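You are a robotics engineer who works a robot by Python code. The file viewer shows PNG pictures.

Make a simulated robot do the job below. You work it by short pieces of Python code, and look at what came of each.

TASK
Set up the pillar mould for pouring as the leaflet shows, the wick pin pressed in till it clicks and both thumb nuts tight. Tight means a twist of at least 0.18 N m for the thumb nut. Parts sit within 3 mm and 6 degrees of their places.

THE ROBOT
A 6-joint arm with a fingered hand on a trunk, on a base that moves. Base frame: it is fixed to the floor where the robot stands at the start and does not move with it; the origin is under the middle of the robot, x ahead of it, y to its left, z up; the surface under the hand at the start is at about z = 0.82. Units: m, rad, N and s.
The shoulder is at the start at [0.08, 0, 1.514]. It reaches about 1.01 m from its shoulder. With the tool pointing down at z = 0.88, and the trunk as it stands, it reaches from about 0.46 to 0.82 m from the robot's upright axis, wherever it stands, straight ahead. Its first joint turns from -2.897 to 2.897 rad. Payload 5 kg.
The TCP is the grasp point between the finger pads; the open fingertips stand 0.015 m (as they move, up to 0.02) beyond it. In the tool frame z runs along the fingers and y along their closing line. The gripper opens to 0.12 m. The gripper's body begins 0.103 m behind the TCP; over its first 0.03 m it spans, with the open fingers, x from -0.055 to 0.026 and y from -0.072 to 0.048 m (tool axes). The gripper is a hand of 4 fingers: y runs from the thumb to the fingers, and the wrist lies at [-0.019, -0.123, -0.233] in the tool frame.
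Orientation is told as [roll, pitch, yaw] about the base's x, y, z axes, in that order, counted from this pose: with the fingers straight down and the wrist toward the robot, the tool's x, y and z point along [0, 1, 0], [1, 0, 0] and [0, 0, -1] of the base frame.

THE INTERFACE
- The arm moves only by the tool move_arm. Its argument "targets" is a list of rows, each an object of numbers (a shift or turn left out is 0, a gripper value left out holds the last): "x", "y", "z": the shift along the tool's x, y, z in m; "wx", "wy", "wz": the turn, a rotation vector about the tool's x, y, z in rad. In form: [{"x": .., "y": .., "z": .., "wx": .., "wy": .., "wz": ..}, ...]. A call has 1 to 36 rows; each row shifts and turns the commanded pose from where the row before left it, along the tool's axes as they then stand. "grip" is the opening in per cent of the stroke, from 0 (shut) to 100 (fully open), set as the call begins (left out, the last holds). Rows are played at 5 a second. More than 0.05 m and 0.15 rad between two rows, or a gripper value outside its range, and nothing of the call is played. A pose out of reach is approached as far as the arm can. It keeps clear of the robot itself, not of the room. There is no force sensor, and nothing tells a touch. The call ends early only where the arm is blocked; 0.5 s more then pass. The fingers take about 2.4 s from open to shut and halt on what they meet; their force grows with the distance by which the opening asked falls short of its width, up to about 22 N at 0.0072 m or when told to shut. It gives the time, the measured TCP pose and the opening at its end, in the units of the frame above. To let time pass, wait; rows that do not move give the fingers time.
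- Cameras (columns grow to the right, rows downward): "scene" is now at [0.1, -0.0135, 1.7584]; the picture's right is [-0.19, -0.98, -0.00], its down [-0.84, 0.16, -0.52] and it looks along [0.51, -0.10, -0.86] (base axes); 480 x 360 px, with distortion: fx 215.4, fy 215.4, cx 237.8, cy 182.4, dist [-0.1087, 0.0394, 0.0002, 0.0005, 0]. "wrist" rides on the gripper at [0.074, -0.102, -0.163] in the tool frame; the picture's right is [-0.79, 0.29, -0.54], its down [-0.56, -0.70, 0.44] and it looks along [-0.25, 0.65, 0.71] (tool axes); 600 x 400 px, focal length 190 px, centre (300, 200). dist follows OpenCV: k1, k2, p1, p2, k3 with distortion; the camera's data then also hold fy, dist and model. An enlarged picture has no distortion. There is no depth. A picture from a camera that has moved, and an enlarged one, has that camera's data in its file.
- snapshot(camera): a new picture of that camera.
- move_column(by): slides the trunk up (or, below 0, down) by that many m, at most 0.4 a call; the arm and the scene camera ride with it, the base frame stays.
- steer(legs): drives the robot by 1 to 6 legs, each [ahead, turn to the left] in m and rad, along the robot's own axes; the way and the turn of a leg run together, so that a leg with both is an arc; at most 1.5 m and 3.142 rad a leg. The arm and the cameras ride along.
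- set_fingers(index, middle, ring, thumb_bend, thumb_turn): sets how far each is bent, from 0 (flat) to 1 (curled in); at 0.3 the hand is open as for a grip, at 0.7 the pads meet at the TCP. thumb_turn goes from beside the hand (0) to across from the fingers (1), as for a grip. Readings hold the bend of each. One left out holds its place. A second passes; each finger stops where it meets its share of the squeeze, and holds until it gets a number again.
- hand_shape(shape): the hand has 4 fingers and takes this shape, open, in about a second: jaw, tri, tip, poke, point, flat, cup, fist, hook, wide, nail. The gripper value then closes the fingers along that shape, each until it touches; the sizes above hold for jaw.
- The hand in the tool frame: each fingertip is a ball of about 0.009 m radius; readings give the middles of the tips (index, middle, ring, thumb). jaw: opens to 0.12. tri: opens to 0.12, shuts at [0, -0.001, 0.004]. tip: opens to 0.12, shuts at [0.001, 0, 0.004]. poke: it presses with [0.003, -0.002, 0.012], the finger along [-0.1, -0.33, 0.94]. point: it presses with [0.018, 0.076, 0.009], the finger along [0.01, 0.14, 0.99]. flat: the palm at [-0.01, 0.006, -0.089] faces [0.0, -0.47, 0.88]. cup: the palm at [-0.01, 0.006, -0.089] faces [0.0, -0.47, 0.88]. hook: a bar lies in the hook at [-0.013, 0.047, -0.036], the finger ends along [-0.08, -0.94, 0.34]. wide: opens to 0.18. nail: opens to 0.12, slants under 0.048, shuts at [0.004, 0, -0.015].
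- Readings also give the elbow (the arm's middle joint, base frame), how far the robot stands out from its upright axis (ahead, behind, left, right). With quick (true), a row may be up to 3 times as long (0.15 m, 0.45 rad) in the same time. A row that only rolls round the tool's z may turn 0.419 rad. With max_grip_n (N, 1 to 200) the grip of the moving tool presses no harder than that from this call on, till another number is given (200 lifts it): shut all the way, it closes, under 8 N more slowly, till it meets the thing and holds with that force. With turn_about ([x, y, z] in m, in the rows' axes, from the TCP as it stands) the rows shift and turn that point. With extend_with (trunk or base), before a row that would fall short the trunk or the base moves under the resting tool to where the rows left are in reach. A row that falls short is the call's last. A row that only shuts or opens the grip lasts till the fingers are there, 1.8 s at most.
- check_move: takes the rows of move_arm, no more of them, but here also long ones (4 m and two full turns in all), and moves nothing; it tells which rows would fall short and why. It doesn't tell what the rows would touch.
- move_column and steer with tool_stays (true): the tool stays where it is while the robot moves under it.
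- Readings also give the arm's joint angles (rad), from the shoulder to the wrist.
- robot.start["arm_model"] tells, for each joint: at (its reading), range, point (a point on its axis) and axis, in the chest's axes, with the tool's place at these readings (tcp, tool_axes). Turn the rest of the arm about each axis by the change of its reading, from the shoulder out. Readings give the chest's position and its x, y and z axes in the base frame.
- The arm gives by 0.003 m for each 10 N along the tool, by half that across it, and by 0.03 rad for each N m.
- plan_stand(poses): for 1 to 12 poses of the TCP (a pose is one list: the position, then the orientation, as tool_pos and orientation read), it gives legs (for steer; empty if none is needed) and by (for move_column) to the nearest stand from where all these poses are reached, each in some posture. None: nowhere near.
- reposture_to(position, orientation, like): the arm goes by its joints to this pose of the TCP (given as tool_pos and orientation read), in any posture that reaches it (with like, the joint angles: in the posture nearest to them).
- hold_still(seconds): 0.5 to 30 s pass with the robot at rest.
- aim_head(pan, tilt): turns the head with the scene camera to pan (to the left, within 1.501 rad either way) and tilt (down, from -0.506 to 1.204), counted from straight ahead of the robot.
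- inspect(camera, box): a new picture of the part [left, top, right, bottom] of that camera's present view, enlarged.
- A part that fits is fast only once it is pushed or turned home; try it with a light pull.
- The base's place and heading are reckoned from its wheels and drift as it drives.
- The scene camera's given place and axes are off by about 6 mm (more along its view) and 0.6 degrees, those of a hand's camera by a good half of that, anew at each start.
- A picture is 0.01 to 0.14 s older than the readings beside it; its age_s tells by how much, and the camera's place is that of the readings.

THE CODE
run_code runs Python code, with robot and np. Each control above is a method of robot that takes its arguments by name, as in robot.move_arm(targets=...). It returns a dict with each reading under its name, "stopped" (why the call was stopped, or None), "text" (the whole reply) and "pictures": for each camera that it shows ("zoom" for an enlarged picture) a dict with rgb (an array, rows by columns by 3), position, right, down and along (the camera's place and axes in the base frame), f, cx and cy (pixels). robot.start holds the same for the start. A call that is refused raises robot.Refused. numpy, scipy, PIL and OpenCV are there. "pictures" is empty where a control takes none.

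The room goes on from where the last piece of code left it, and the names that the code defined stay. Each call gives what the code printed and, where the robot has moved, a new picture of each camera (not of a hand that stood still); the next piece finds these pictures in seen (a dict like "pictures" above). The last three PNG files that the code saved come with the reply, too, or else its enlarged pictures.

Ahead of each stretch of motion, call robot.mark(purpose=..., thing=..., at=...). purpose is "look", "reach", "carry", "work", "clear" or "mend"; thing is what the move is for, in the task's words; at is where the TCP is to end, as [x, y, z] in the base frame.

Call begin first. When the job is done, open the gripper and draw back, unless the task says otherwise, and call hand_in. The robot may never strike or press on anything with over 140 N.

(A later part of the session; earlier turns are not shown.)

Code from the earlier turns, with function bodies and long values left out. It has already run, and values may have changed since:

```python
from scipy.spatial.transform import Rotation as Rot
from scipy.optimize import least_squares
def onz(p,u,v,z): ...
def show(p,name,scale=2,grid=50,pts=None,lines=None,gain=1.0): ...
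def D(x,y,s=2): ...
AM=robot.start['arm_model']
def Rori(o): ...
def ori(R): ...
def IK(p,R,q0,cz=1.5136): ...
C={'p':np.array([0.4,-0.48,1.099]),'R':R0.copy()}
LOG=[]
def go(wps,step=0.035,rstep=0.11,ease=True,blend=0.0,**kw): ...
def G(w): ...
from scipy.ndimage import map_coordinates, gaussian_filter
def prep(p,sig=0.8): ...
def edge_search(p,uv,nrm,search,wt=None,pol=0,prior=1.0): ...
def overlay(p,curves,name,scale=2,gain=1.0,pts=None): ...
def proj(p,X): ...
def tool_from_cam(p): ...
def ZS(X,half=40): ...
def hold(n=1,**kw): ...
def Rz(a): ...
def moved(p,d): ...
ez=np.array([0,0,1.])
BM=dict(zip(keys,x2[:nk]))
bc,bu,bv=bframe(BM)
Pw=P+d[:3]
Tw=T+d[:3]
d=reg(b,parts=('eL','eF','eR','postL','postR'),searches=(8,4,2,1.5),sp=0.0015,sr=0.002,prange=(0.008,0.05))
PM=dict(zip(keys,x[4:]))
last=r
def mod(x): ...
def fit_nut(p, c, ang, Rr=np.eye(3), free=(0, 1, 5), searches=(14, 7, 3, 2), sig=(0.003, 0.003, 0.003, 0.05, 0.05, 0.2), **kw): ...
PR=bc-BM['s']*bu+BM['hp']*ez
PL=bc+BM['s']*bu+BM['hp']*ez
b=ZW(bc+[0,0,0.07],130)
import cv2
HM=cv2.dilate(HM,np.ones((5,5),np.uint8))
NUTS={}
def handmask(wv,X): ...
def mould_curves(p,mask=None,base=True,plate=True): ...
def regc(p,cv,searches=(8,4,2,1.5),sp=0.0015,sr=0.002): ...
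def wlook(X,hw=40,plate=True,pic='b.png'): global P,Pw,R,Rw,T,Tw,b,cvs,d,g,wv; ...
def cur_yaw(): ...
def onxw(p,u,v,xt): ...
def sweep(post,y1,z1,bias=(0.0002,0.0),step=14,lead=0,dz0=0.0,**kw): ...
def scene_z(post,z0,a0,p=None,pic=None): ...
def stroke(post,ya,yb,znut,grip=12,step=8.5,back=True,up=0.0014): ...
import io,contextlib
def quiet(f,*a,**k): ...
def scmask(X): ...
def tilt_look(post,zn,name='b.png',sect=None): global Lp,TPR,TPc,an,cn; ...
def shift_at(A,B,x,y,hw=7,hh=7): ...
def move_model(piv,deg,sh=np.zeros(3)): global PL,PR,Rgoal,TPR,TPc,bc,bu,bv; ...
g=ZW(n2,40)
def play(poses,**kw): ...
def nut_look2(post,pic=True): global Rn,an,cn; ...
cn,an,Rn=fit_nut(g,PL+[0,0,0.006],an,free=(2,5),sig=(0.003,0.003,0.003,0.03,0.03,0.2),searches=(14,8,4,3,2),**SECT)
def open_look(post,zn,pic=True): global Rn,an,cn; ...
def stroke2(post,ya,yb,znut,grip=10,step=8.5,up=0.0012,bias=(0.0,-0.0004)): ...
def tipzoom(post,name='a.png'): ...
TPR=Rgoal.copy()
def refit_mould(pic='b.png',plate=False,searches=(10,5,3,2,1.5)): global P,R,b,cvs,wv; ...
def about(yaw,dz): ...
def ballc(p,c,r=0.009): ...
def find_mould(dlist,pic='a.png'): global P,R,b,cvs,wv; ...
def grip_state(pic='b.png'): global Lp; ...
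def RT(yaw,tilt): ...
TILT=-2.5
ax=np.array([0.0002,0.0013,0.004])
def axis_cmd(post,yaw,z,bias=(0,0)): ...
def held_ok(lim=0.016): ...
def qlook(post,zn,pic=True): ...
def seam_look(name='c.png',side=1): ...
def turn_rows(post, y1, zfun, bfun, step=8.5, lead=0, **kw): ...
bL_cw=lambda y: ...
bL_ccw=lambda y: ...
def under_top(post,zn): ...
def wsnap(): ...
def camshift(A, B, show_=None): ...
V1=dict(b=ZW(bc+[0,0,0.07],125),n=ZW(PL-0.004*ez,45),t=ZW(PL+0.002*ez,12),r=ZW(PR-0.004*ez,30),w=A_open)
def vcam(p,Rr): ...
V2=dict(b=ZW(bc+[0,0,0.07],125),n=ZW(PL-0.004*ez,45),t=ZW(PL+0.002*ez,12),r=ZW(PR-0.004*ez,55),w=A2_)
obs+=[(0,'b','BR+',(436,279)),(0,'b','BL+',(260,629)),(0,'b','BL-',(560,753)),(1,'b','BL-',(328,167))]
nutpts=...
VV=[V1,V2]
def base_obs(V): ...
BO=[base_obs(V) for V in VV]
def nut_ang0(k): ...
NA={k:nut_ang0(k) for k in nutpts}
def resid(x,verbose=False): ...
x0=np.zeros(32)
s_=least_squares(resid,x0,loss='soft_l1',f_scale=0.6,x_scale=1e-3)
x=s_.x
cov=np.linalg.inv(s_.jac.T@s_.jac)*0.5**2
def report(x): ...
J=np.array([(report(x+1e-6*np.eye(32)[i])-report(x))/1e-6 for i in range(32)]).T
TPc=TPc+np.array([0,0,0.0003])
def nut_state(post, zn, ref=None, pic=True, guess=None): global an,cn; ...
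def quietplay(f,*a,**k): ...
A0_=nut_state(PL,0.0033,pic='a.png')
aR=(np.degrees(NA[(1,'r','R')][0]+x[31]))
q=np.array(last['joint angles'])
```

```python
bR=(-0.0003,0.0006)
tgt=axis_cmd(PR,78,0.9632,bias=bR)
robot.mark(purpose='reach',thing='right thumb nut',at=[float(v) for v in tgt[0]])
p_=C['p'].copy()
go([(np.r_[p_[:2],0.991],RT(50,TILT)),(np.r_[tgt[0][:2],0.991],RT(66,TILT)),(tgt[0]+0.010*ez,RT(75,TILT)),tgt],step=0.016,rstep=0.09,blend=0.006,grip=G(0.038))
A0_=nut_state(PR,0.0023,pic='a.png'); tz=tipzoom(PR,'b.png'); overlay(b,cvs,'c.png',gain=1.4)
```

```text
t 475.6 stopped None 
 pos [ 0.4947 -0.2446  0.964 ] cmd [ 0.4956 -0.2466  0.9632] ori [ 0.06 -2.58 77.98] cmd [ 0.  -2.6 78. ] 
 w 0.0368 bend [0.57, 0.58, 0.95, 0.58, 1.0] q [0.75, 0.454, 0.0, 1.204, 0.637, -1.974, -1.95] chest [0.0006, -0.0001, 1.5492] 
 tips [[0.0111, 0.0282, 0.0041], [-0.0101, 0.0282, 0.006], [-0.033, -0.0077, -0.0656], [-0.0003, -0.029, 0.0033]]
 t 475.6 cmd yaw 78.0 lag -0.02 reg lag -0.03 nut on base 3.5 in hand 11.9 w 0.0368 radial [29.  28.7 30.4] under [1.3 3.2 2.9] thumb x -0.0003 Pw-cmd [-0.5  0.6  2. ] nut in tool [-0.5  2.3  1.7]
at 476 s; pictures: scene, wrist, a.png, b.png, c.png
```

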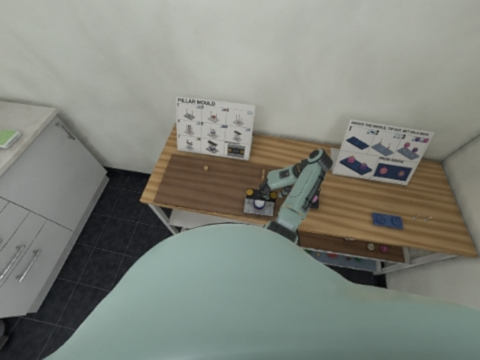

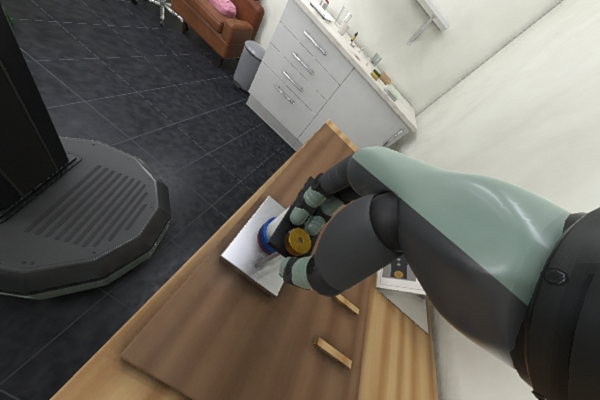

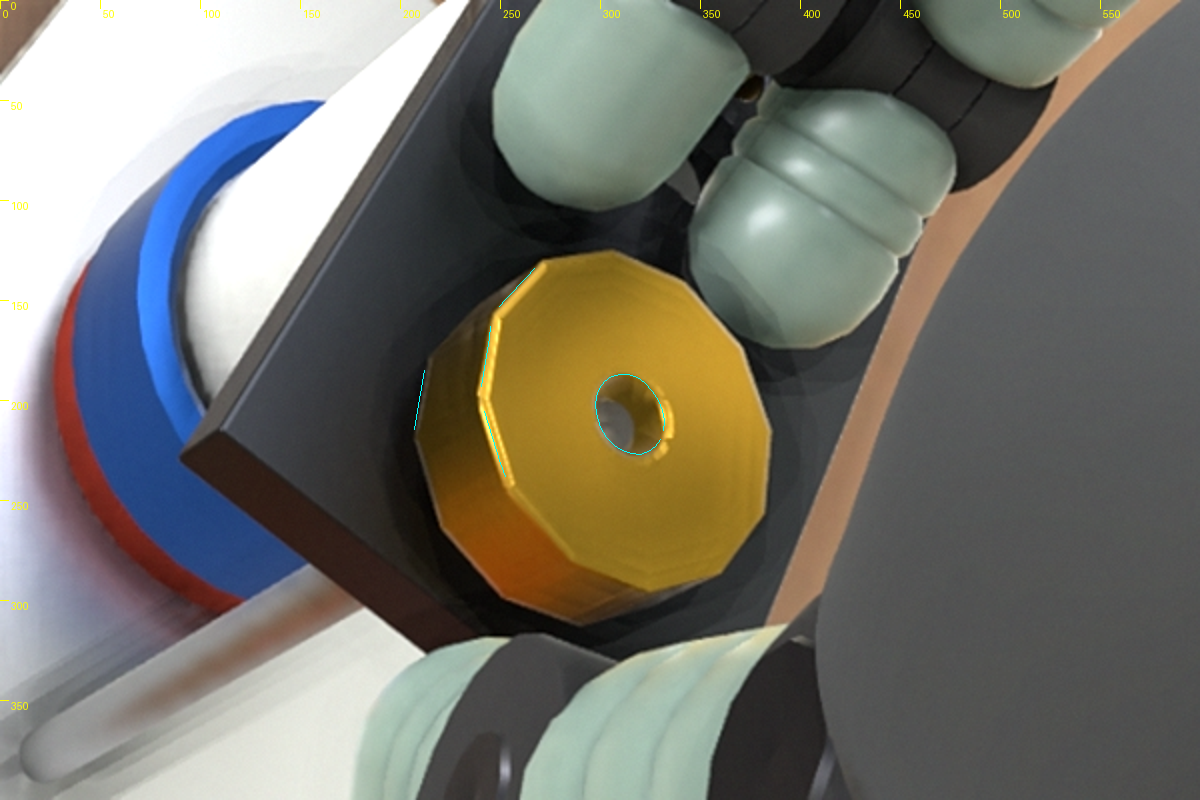

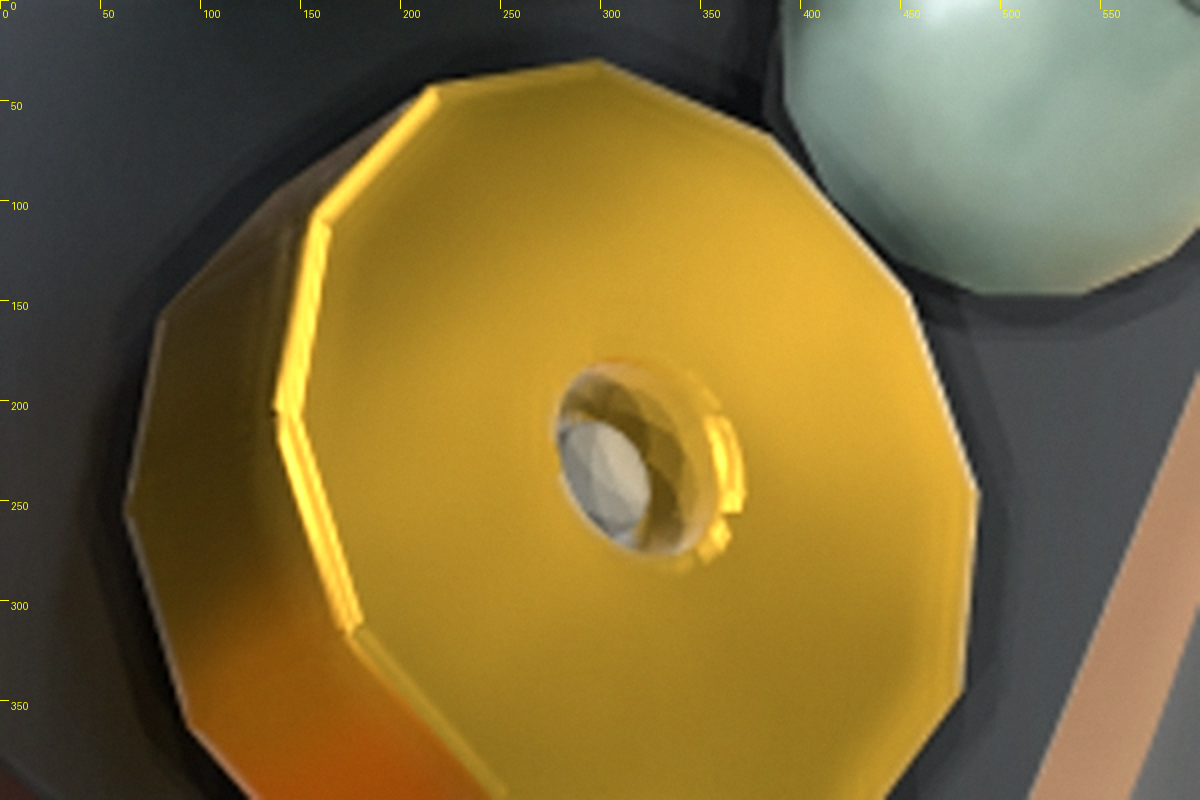

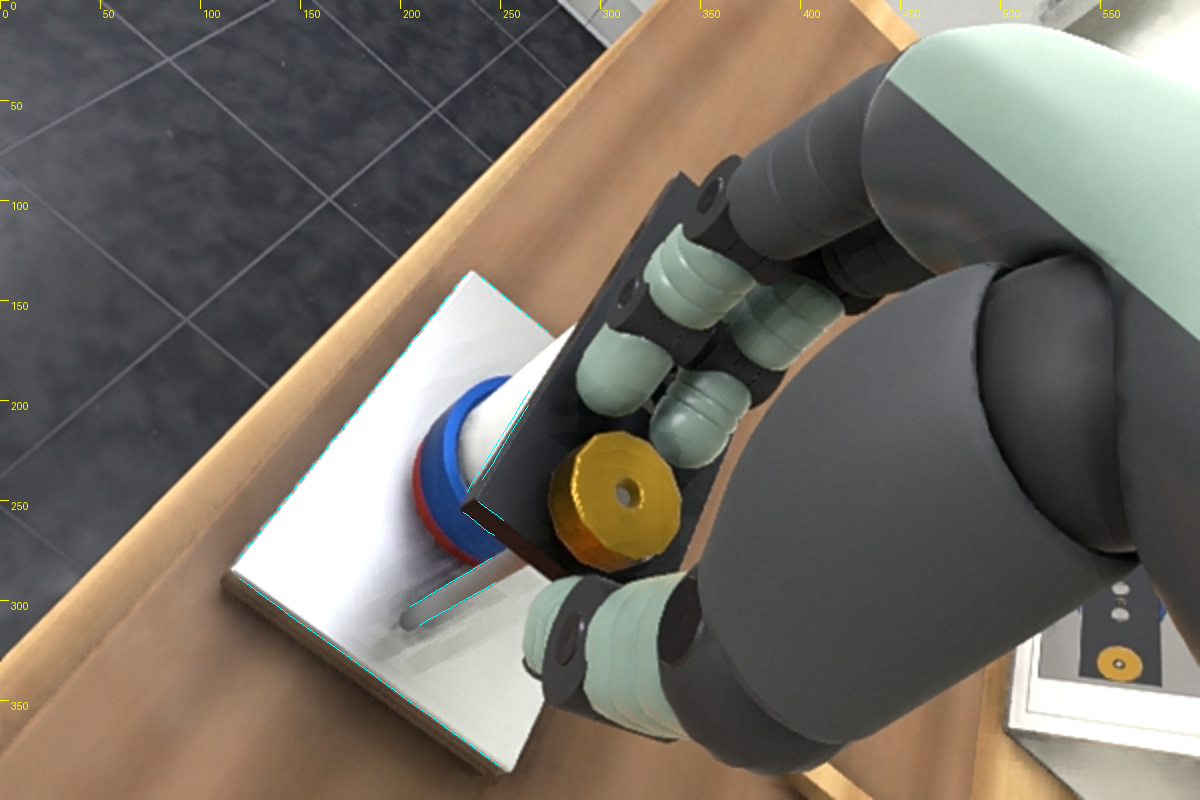

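```python
robot.mark(purpose='work',thing='right thumb nut (tighten)',at=[float(C['p'][0]),float(C['p'][1]),0.962])
dxy=C['R']@np.array([-0.0005,0.0008,0]); quietplay(play,[(C['p']+[dxy[0],dxy[1],-0.0032],C['R'])])
A0_=nut_state(PR,0.0021,pic='a.png')
assert (PR[2]+0.0021-(Pw+Rw@np.array([0,-0.0205,0.0032]))[2])>0.0040
quietplay(hold,1,grip=G(0.010),max_grip_n=200)
A1_=nut_state(PR,0.0021,A0_,pic='b.png'); print(last['fingertips'])
```

```text
t 476.0 cmd yaw 78.0 lag -0.16 reg lag -0.10 nut on base 3.3 in hand 11.8 w 0.0368 radial [30.2 28.2 29.1] under [3.2 4.4 4.7] thumb x -0.0003 Pw-cmd [-0.9  1.1  3.1] nut in tool [-0.6  1.4 -0.2]
 t 477.5 cmd yaw 78.0 lag -0.23 reg lag -0.15 nut on base 3.8 in hand 12.3 w 0.0148 radial [17.1 17.6 15.9] under [3.4 2.5 3.4] thumb x -0.0022 Pw-cmd [-0.8 -0.5  3.3] nut in tool [0.2 2.6 0. ]
 hand moved mm [ 0.34 -2.3   0.38] turned deg [ 0.086 -0.009  0.012] +- 0.164 n 11 res 0.06
[[0.0108, 0.0153, 0.0039], [-0.0119, 0.0143, 0.003], [-0.0327, -0.008, -0.0731], [-0.0022, -0.014, 0.0028]]
at 477 s; pictures: scene, wrist, a.png, b.png
```

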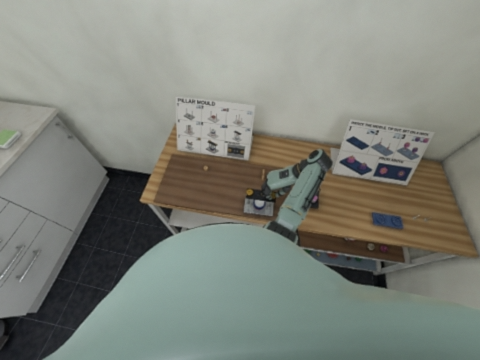

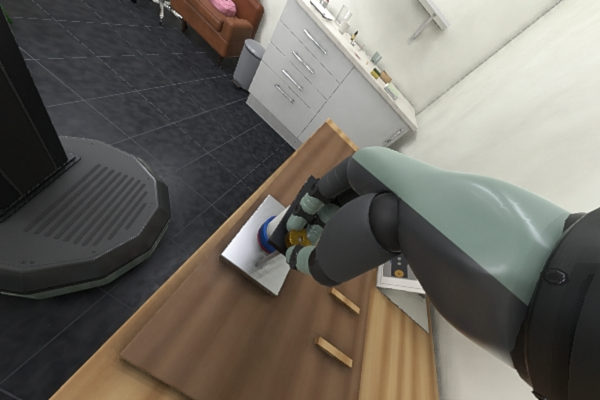

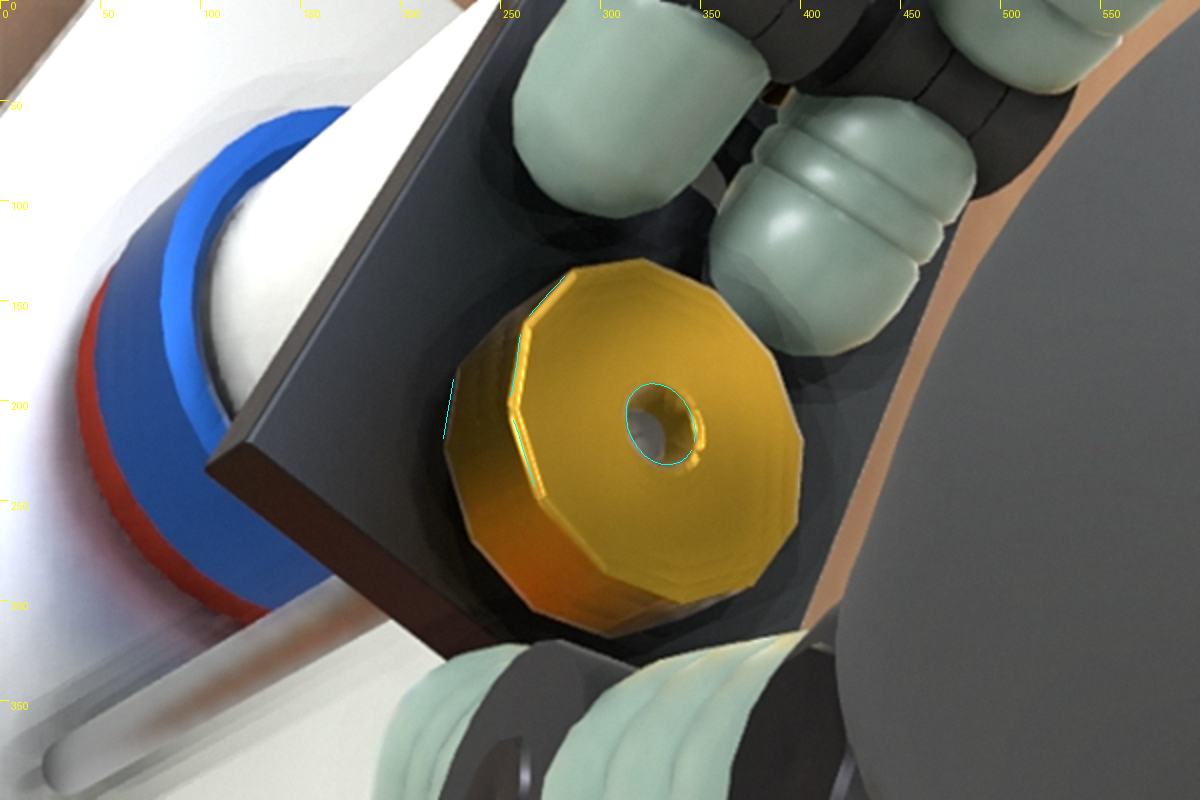

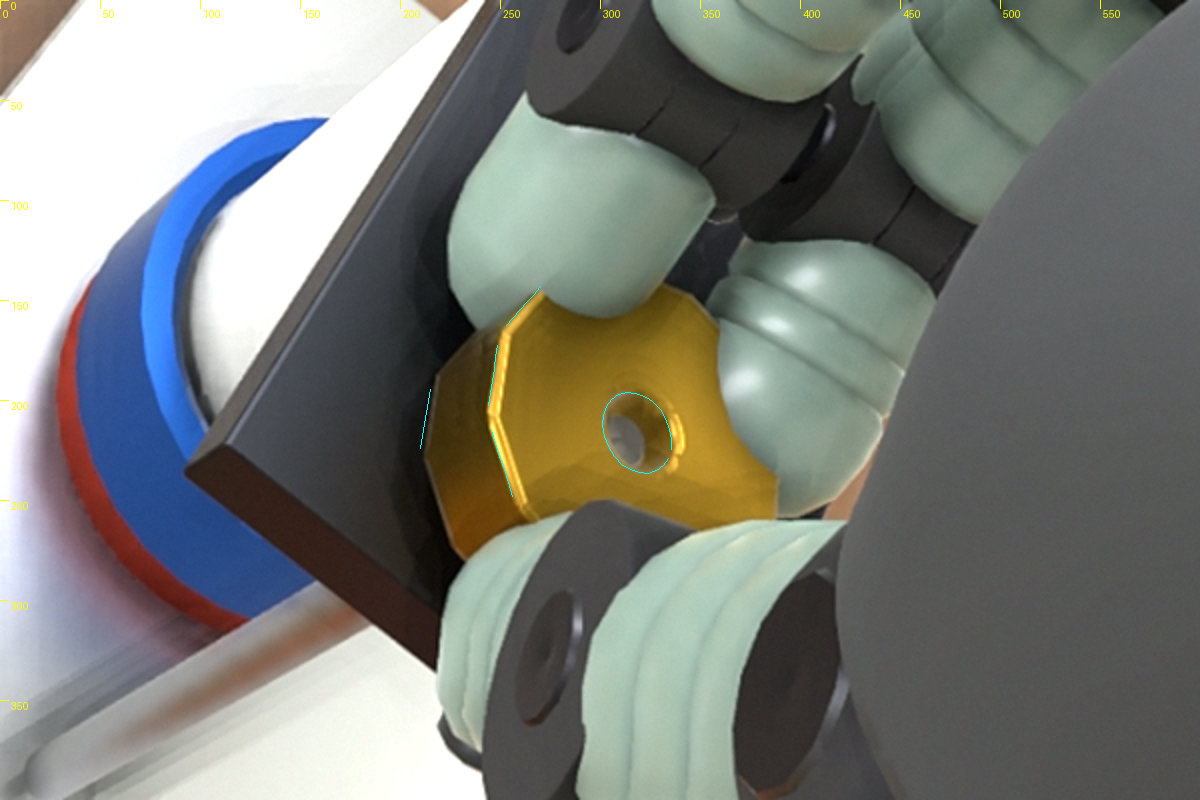

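```python
def twist(post,dg,dz=0.0,step=5,**kw):
    # turn the commanded pose about the post's line as the hand now holds it
    piv_=C['p']+C['R']@ax; n=max(2,int(np.ceil(abs(dg)/step))); poses=[]
    for k in range(1,n+1):
        s_=k/n; s_=0.5*s_+0.5*(3*s_**2-2*s_**3); Q_=Rz(dg*s_); poses.append((piv_+Q_@(C['p']-piv_)+dz*s_*ez,Q_@C['R']))
    return quietplay(play,poses,**kw)
def guard():
    t_=np.array(last['fingertips'])
    if last['width']<0.0115 or abs(t_[3,0])>0.0065 or np.linalg.norm(np.array(last['tool_pos'])-C['p'])>0.007: raise RuntimeError('guard: %s %s'%(last['width'],t_[3]))
twist(PR,-12); A2_=nut_state(PR,0.0021,pic='a.png'); guard()
```

```text
t 478.4 cmd yaw 66.0 lag 0.39 reg lag 0.62 nut on base 26.1 in hand -14.1 w 0.0145 radial [17.1 16.3 16. ] under [4.4 3.7 4.5] thumb x -0.0022 Pw-cmd [-1.1 -0.5  2.2] nut in tool [ 0.8  2.  -1. ]
at 478 s; pictures: scene, wrist, a.png
```

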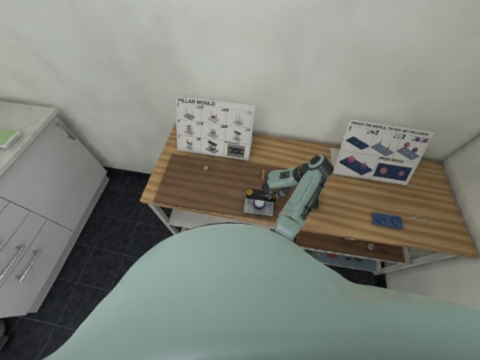

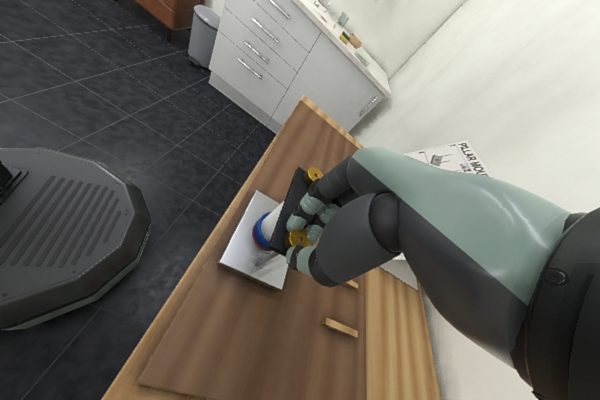

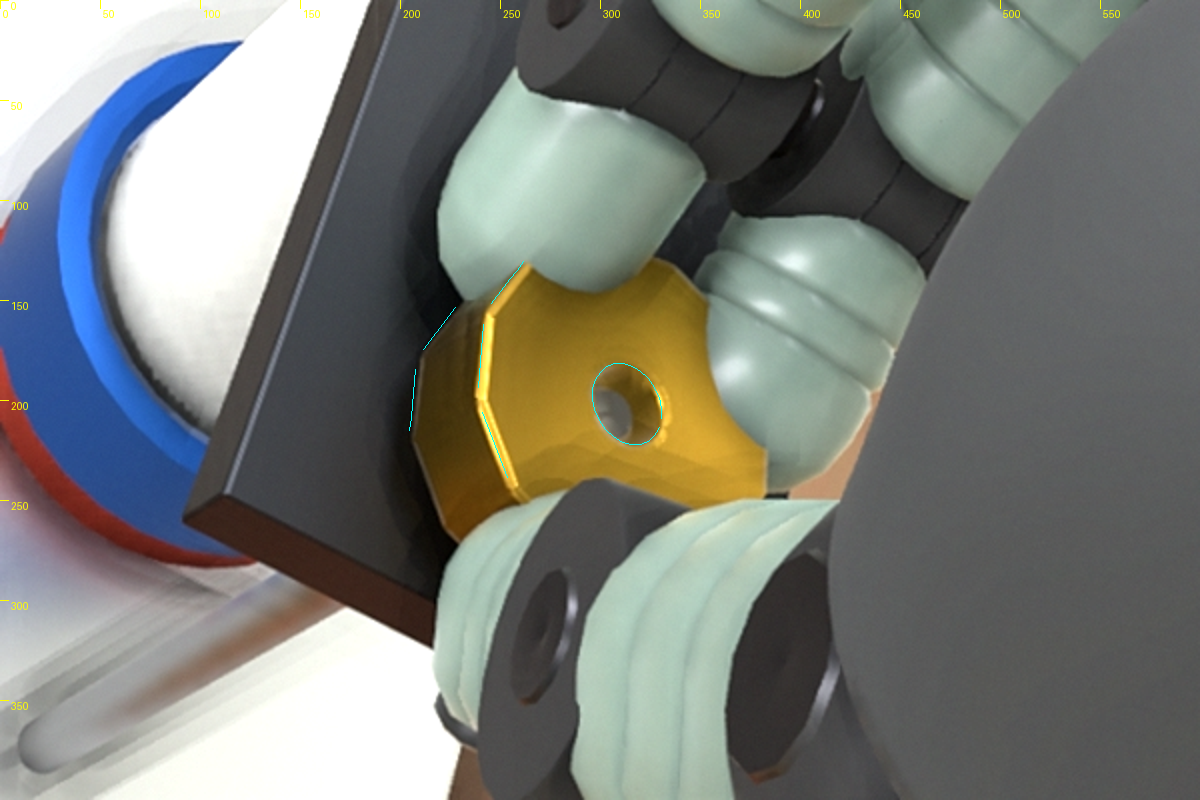

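```python
twist(PR,-16); A3_=nut_state(PR,0.0021,pic='a.png'); guard(); print(last['fingertips'])
```

```text
t 479.6 cmd yaw 50.0 lag 0.19 reg lag 0.34 nut on base 25.1 in hand 1.2 w 0.0129 radial [17.6 17.6 18. ] under [4.  2.3 3. ] thumb x -0.0064 Pw-cmd [ 1.5 -1.7  2.6] nut in tool [ 3.6  1.2 -0.7]
[[0.0114, 0.0165, 0.0039], [-0.0122, 0.0098, 0.0021], [-0.0322, -0.0055, -0.0777], [-0.0064, -0.0142, 0.0017]]
at 480 s; pictures: scene, wrist, a.png
```

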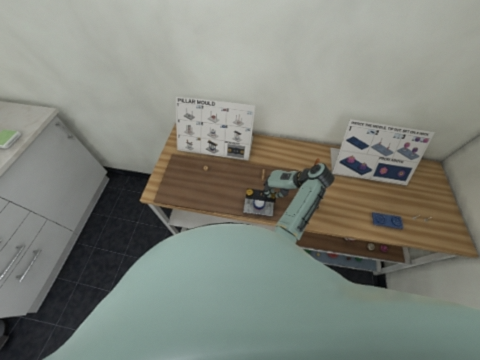

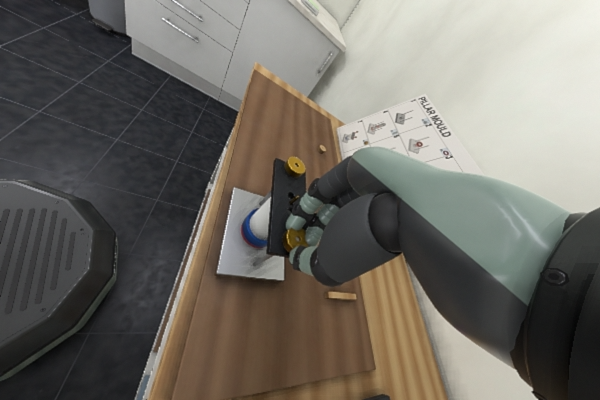

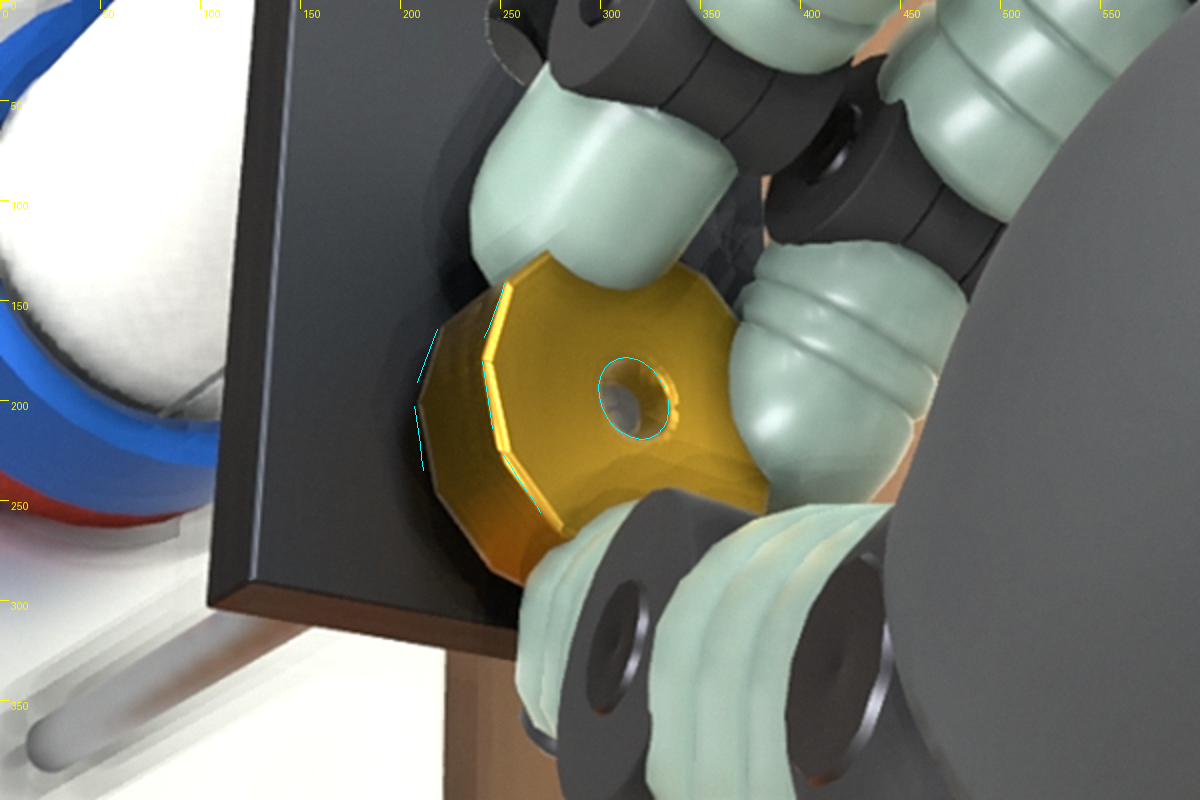

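```python
qprev=None
for p_,Rr_,r_ in LOG[-13:]:
    qr=np.array(r_['joint angles']); qc,e=IK(p_,Rr_,qr,r_['chest position'][2])
    w_=np.degrees(Rot.from_matrix(Rori(r_['orientation'])@Rr_.T).as_rotvec())
    t_=np.array(r_['fingertips'])*1000
    print(r_['t'],'yaw %.0f'%np.degrees(ori(Rr_))[2],'pos-cmd',((np.array(r_['tool_pos'])-p_)*1000).round(1),'rot',w_.round(2),'dq',((qr-qc)*1000).round(0)[[0,1,3,4,5,6]],'w',r_['width'],'T',t_[3])
for A_ in (A0_,A1_,A2_,A3_):
    Pq,Rq_=tool_from_cam(A_); print(Pq*1000,np.degrees(ori(Rq_)).round(2))
print('reg',d*1000)
i7=6; a7=np.array(AM['tool_axes'])@np.array(AM['axis'][6]); p7=np.array(AM['tool_axes'])@(np.array(AM['point'][6])-np.array(AM['tcp'])); print('roll axis in tool',a7,p7,np.cross(p7,a7))
show(ZS(bc+[0,0,0.07],36),'b.png',2,gain=1.3); overlay(b,cvs,'c.png',gain=1.4); tz=tipzoom(PR,'a.png')
print(robot.start['text'][:3000])
```

```text
449.3 yaw -14 pos-cmd [-0.8  3.7  0.4] rot [-0.12 -0.01  0.3 ] dq [-8. -3.  8. -1. -6.  3.] w 0.019 T [ -0.1 -18.5   3.3]
452.6 yaw -114 pos-cmd [-0.3  3.2  2.3] rot [-0.59 -0.24  0.  ] dq [-10.  -4.   5.  -7.  -5.  12.] w 0.0182 T [ -0.2 -16.8   3.4]
459.2 yaw 86 pos-cmd [0.1 1.9 1.3] rot [-0.08  0.01  0.12] dq [-6. -5. 11. -0. -1.  6.] w 0.0358 T [  0.2 -26.6   3. ]
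459.8 yaw 86 pos-cmd [-0.2  2.6  3. ] rot [-0.37 -0.09 -0.  ] dq [-6. -3. 14. -2. -2. 11.] w 0.0354 T [  0.2 -26.6   3. ]
466.1 yaw -114 pos-cmd [-0.3  3.4  0.5] rot [-0.51 -0.21  0.12] dq [-12.  -4.   6.  -6.  -4.   9.] w 0.0144 T [ -1.9 -17.4   2.8]
467.5 yaw -114 pos-cmd [-1.9  3.9  1.3] rot [-0.33 -0.1   0.16] dq [-11.  -4.   4.  -6.  -2.   6.] w 0.0343 T [ -0.4 -26.9   4.2]
472.0 yaw 48 pos-cmd [-0.1  2.2  2.9] rot [-0.51  0.07  0.17] dq [-7. -6. 16. -7. -3.  6.] w 0.0345 T [ -0.4 -26.9   4.2]
472.6 yaw 48 pos-cmd [-0.8  3.1  2.7] rot [-0.51  0.15  0.  ] dq [ -9.  -3.  20. -10.  -6.  14.] w 0.0349 T [ -0.4 -26.9   4.2]
475.6 yaw 78 pos-cmd [-0.9  2.   0.8] rot [-0.01  0.06 -0.02] dq [-3. -7. 15.  3. -3.  7.] w 0.0368 T [ -0.3 -29.    3.3]
476.0 yaw 78 pos-cmd [0.1 2.5 2.2] rot [-0.05 -0.11 -0.14] dq [-2. -9. 20.  3. -5. 10.] w 0.0368 T [ -0.3 -29.    3.3]
477.5 yaw 78 pos-cmd [-0.7  0.8  2.3] rot [-0.05 -0.11 -0.14] dq [-2. -7. 18.  2. -4.  8.] w 0.0148 T [ -2.2 -14.    2.8]
478.4 yaw 66 pos-cmd [-0.5  0.8  2.5] rot [-0.31  0.2   0.35] dq [ -6.  -1.  15.  -7. -12.   8.] w 0.0145 T [ -2.2 -14.    2.8]
479.6 yaw 50 pos-cmd [ 0.4 -0.6  2.3] rot [-0.21 -0.04  0.13] dq [-5. -1. 10. -1. -5.  4.] w 0.0129 T [ -6.4 -14.2   1.7]
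[ 497.1283 -245.3604  961.9298] [-0.05 -2.59 77.84]
[ 496.2513 -247.4521  961.0264] [-0.13 -2.54 77.77]
[ 494.437  -245.7408  961.5497] [ 0.18 -2.23 66.39]
[ 497.1573 -246.4043  962.5232] [-0.11 -2.49 50.19]
reg [-0.344  -0.7677 -0.0818 -3.2616 -2.1056  2.332 ]
roll axis in tool [0.     0.6019 0.7986] [-0.0194 -0.0808 -0.1771] [ 0.042   0.0155 -0.0117]
t: 0.0
tool_pos: [0.4006, -0.4801, 1.0988]
orientation: [0.003, -0.001, -0.001]
width: 0.1197
shape: jaw
bend: [0.3, 0.3, 0.3, 0.3, 0.97]
fingertips: [[0.0084, 0.0679, 0.0035], [-0.0138, 0.0688, 0.0046], [-0.0358, 0.0688, 0.0005], [0.0001, -0.0689, 0.002]]
joint angles: [1.196, 0.506, 0.0, 1.649, 0.618, -1.831, -0.932]
elbow: [0.1642, -0.2167, 1.1763]
trunk travel left (down, up): [-0.794, 0.046]
robot x, y, heading: [-0.0024, -0.0015, 0.003]
stands out: [0.492, 0.296, 0.338, 0.553]
chest position: [0.0004, 0.0002, 1.5136]
chest axes: [[1.0, 0.0, -0.0001], [0.0, 1.0, 0.0002], [0.0001, -0.0002, 1.0]]
head pan, tilt: [-0.187, 1.026]
at 480 s; pictures: b.png, c.png, a.png
```

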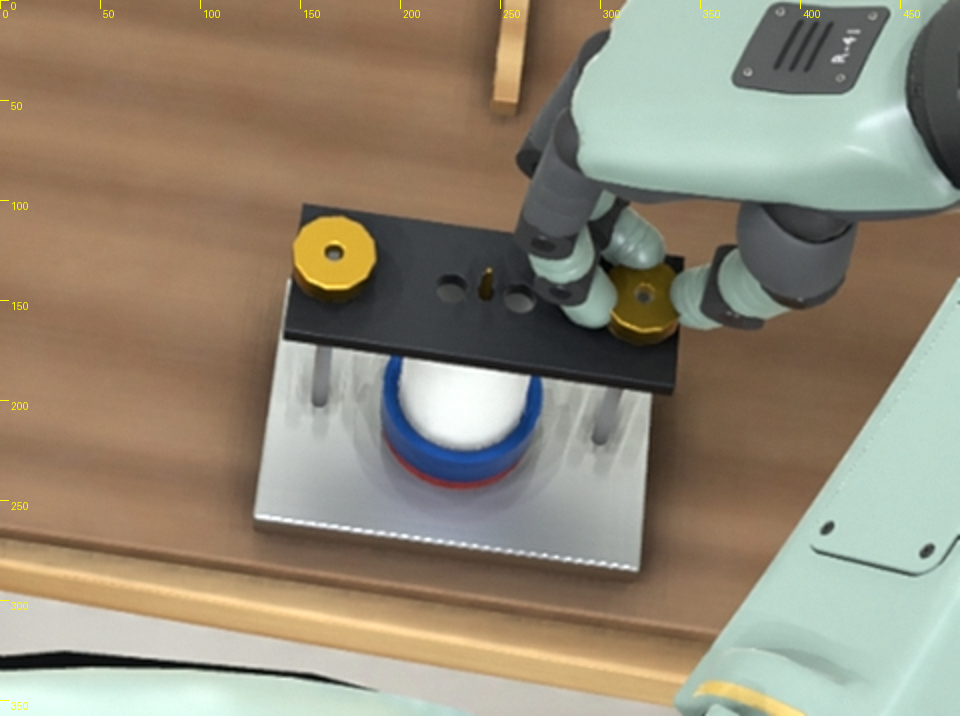

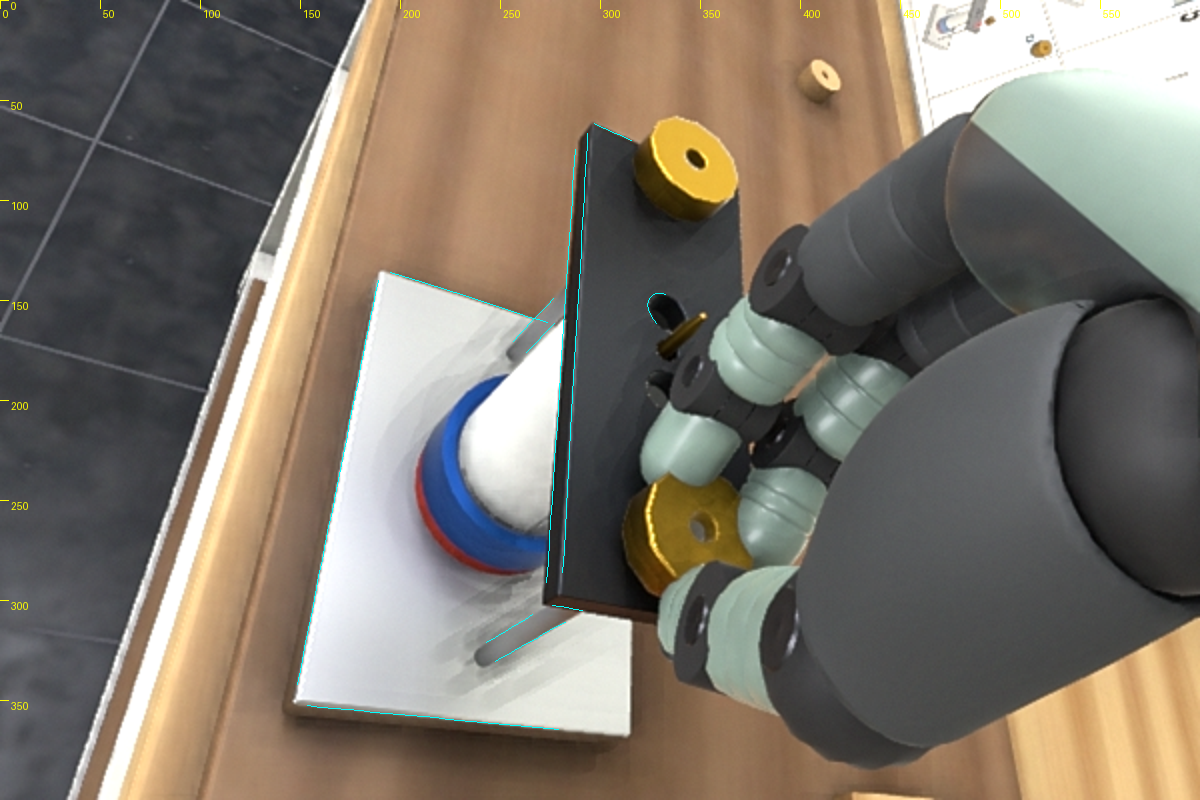

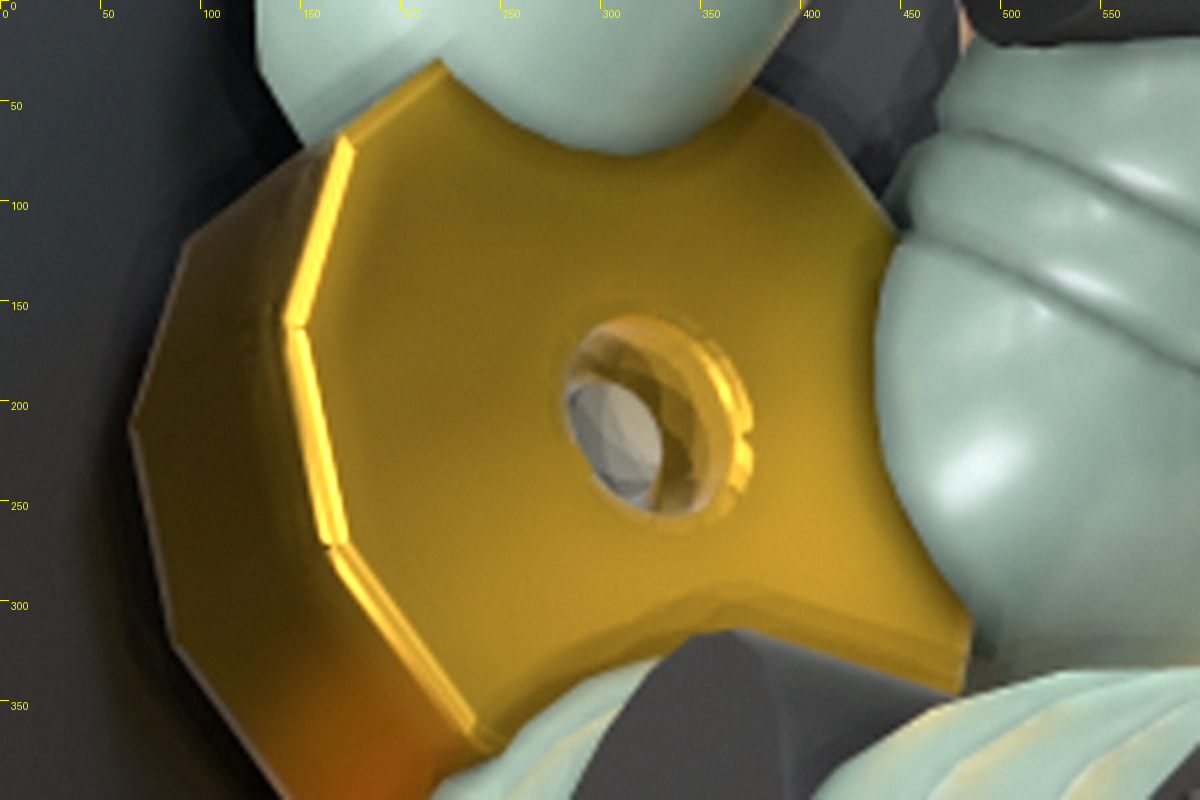

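```python
def camshift(A,B,show_=None):
    # motion of the hand from picture A to B, from features on the table top and the floor
    gs=[cv2.cvtColor(np.asarray(p_['rgb']),cv2.COLOR_RGB2GRAY).astype(float) for p_ in (A,B)]
    ga,gb=[np.clip(128+250*(gaussian_filter(g_,0.9)-gaussian_filter(g_,5))/np.maximum(gaussian_filter(g_,8),25),0,255).astype(np.uint8) for g_ in gs]
    uu,vv=np.meshgrid(np.arange(600),np.arange(400)); M_=np.array([A['right'],A['down'],A['along']]).T
    dv=np.stack([(uu-A['cx'])/A['f'],(vv-A['cy'])/A['f'],np.ones_like(uu,float)],-1)@M_.T; dz_=np.minimum(dv[...,2],-1e-6)
    X=A['position']+dv*((0.828-A['position'][2])/dz_)[...,None]; Xf=A['position']+dv*((0-A['position'][2])/dz_)[...,None]
    tab=(X[...,0]>0.445)&(X[...,0]<0.86)&(X[...,1]>-1.1)&(X[...,1]<0.33)&(HM==0)
    far=((X[...,0]<0.39)|(X[...,1]>0.42))&(HM==0)&(dv[...,2]<-0.15)&(np.hypot(Xf[...,0],Xf[...,1])>0.62)
    hull=cv2.convexHull(proj(A,np.array([bc+sx*0.08*bu+sy*0.06*bv+h_*ez for sx in(-1,1) for sy in(-1,1) for h_ in(-0.016,0.12)])).astype(np.int32))
    P1_=[];P2_=[];XX=[];cnt=[]
    for m_,z_ in ((tab,0.828),(far,0.0)):
        m_=m_.astype(np.uint8); cv2.fillConvexPoly(m_,hull,0); m_=cv2.erode(m_,np.ones((15,15),np.uint8),borderValue=0)
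        pts=cv2.goodFeaturesToTrack(ga,80,0.02,7,mask=m_,blockSize=7)
        if pts is None: cnt.append(0); continue
        p2,st,_=cv2.calcOpticalFlowPyrLK(ga,gb,pts,None,winSize=(17,17),maxLevel=2,criteria=(3,50,0.001))
        k=st[:,0]==1; P1_+=list(pts[k,0]); P2_+=list(p2[k,0]); XX+=[onz(A,u,v,z_) for u,v in pts[k,0]]; cnt.append(int(k.sum()))
    X=np.array(XX); p2=np.array(P2_); Pa,_=tool_from_cam(A)
    def cam(x):
        Q=Rot.from_rotvec(x[3:]).as_matrix(); q=dict(A); q.update(position=Pa+x[:3]+Q@(A['position']-Pa),right=Q@A['right'],down=Q@A['down'],along=Q@A['along']); return q
    f_=lambda x:(proj(cam(x),X)-p2).ravel()
    s=least_squares(f_,least_squares(f_,np.zeros(6),loss='soft_l1',f_scale=0.3,x_scale=1e-3).x,loss='cauchy',f_scale=0.1,x_scale=1e-3)
    sd=np.sqrt(np.diag(np.linalg.inv(s.jac.T@s.jac)))*np.median(abs(s.fun))*1.48
    print(' hand moved mm',(s.x[:3]*1000).round(2),'in tool',(s.x[:3]@C['R']*1000).round(2),'turned deg',np.degrees(s.x[3:]).round(3),'+-',np.degrees(sd[5]).round(3),'n',cnt,'res',np.median(abs(s.fun)).round(3))
    if show_: show(A,show_,2,pts=P1_)
    return s.x
camshift(A0_,A1_)
A3_=wsnap()
quietplay(hold,1,grip=G(0.034))
A4_=nut_state(PR,0.0021,pic='a.png'); camshift(A3_,A4_,'b.png'); tzR=tipzoom(PR,'c.png')
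```

```text
hand moved mm [-0.06 -1.7   0.5 ] in tool [-1.04 -1.32 -0.56] turned deg [-0.087 -0.054 -0.05 ] +- 0.021 n [13, 80] res 0.171
 t 481.3 cmd yaw 50.0 lag 0.14 reg lag 0.38 nut on base 28.1 in hand 4.2 w 0.0376 radial [32.5 29.1 27.1] under [5.3 4.4 6.4] thumb x -0.0001 Pw-cmd [0.1 0.6 1.7] nut in tool [ 0.8  0.3 -1.6]
 hand moved mm [-0.68  1.97 -1.29] in tool [1.79 1.02 1.34] turned deg [0.275 0.053 0.038] +- 0.009 n [25, 80] res 0.084
at 481 s; pictures: scene, wrist, a.png, b.png, c.png
```

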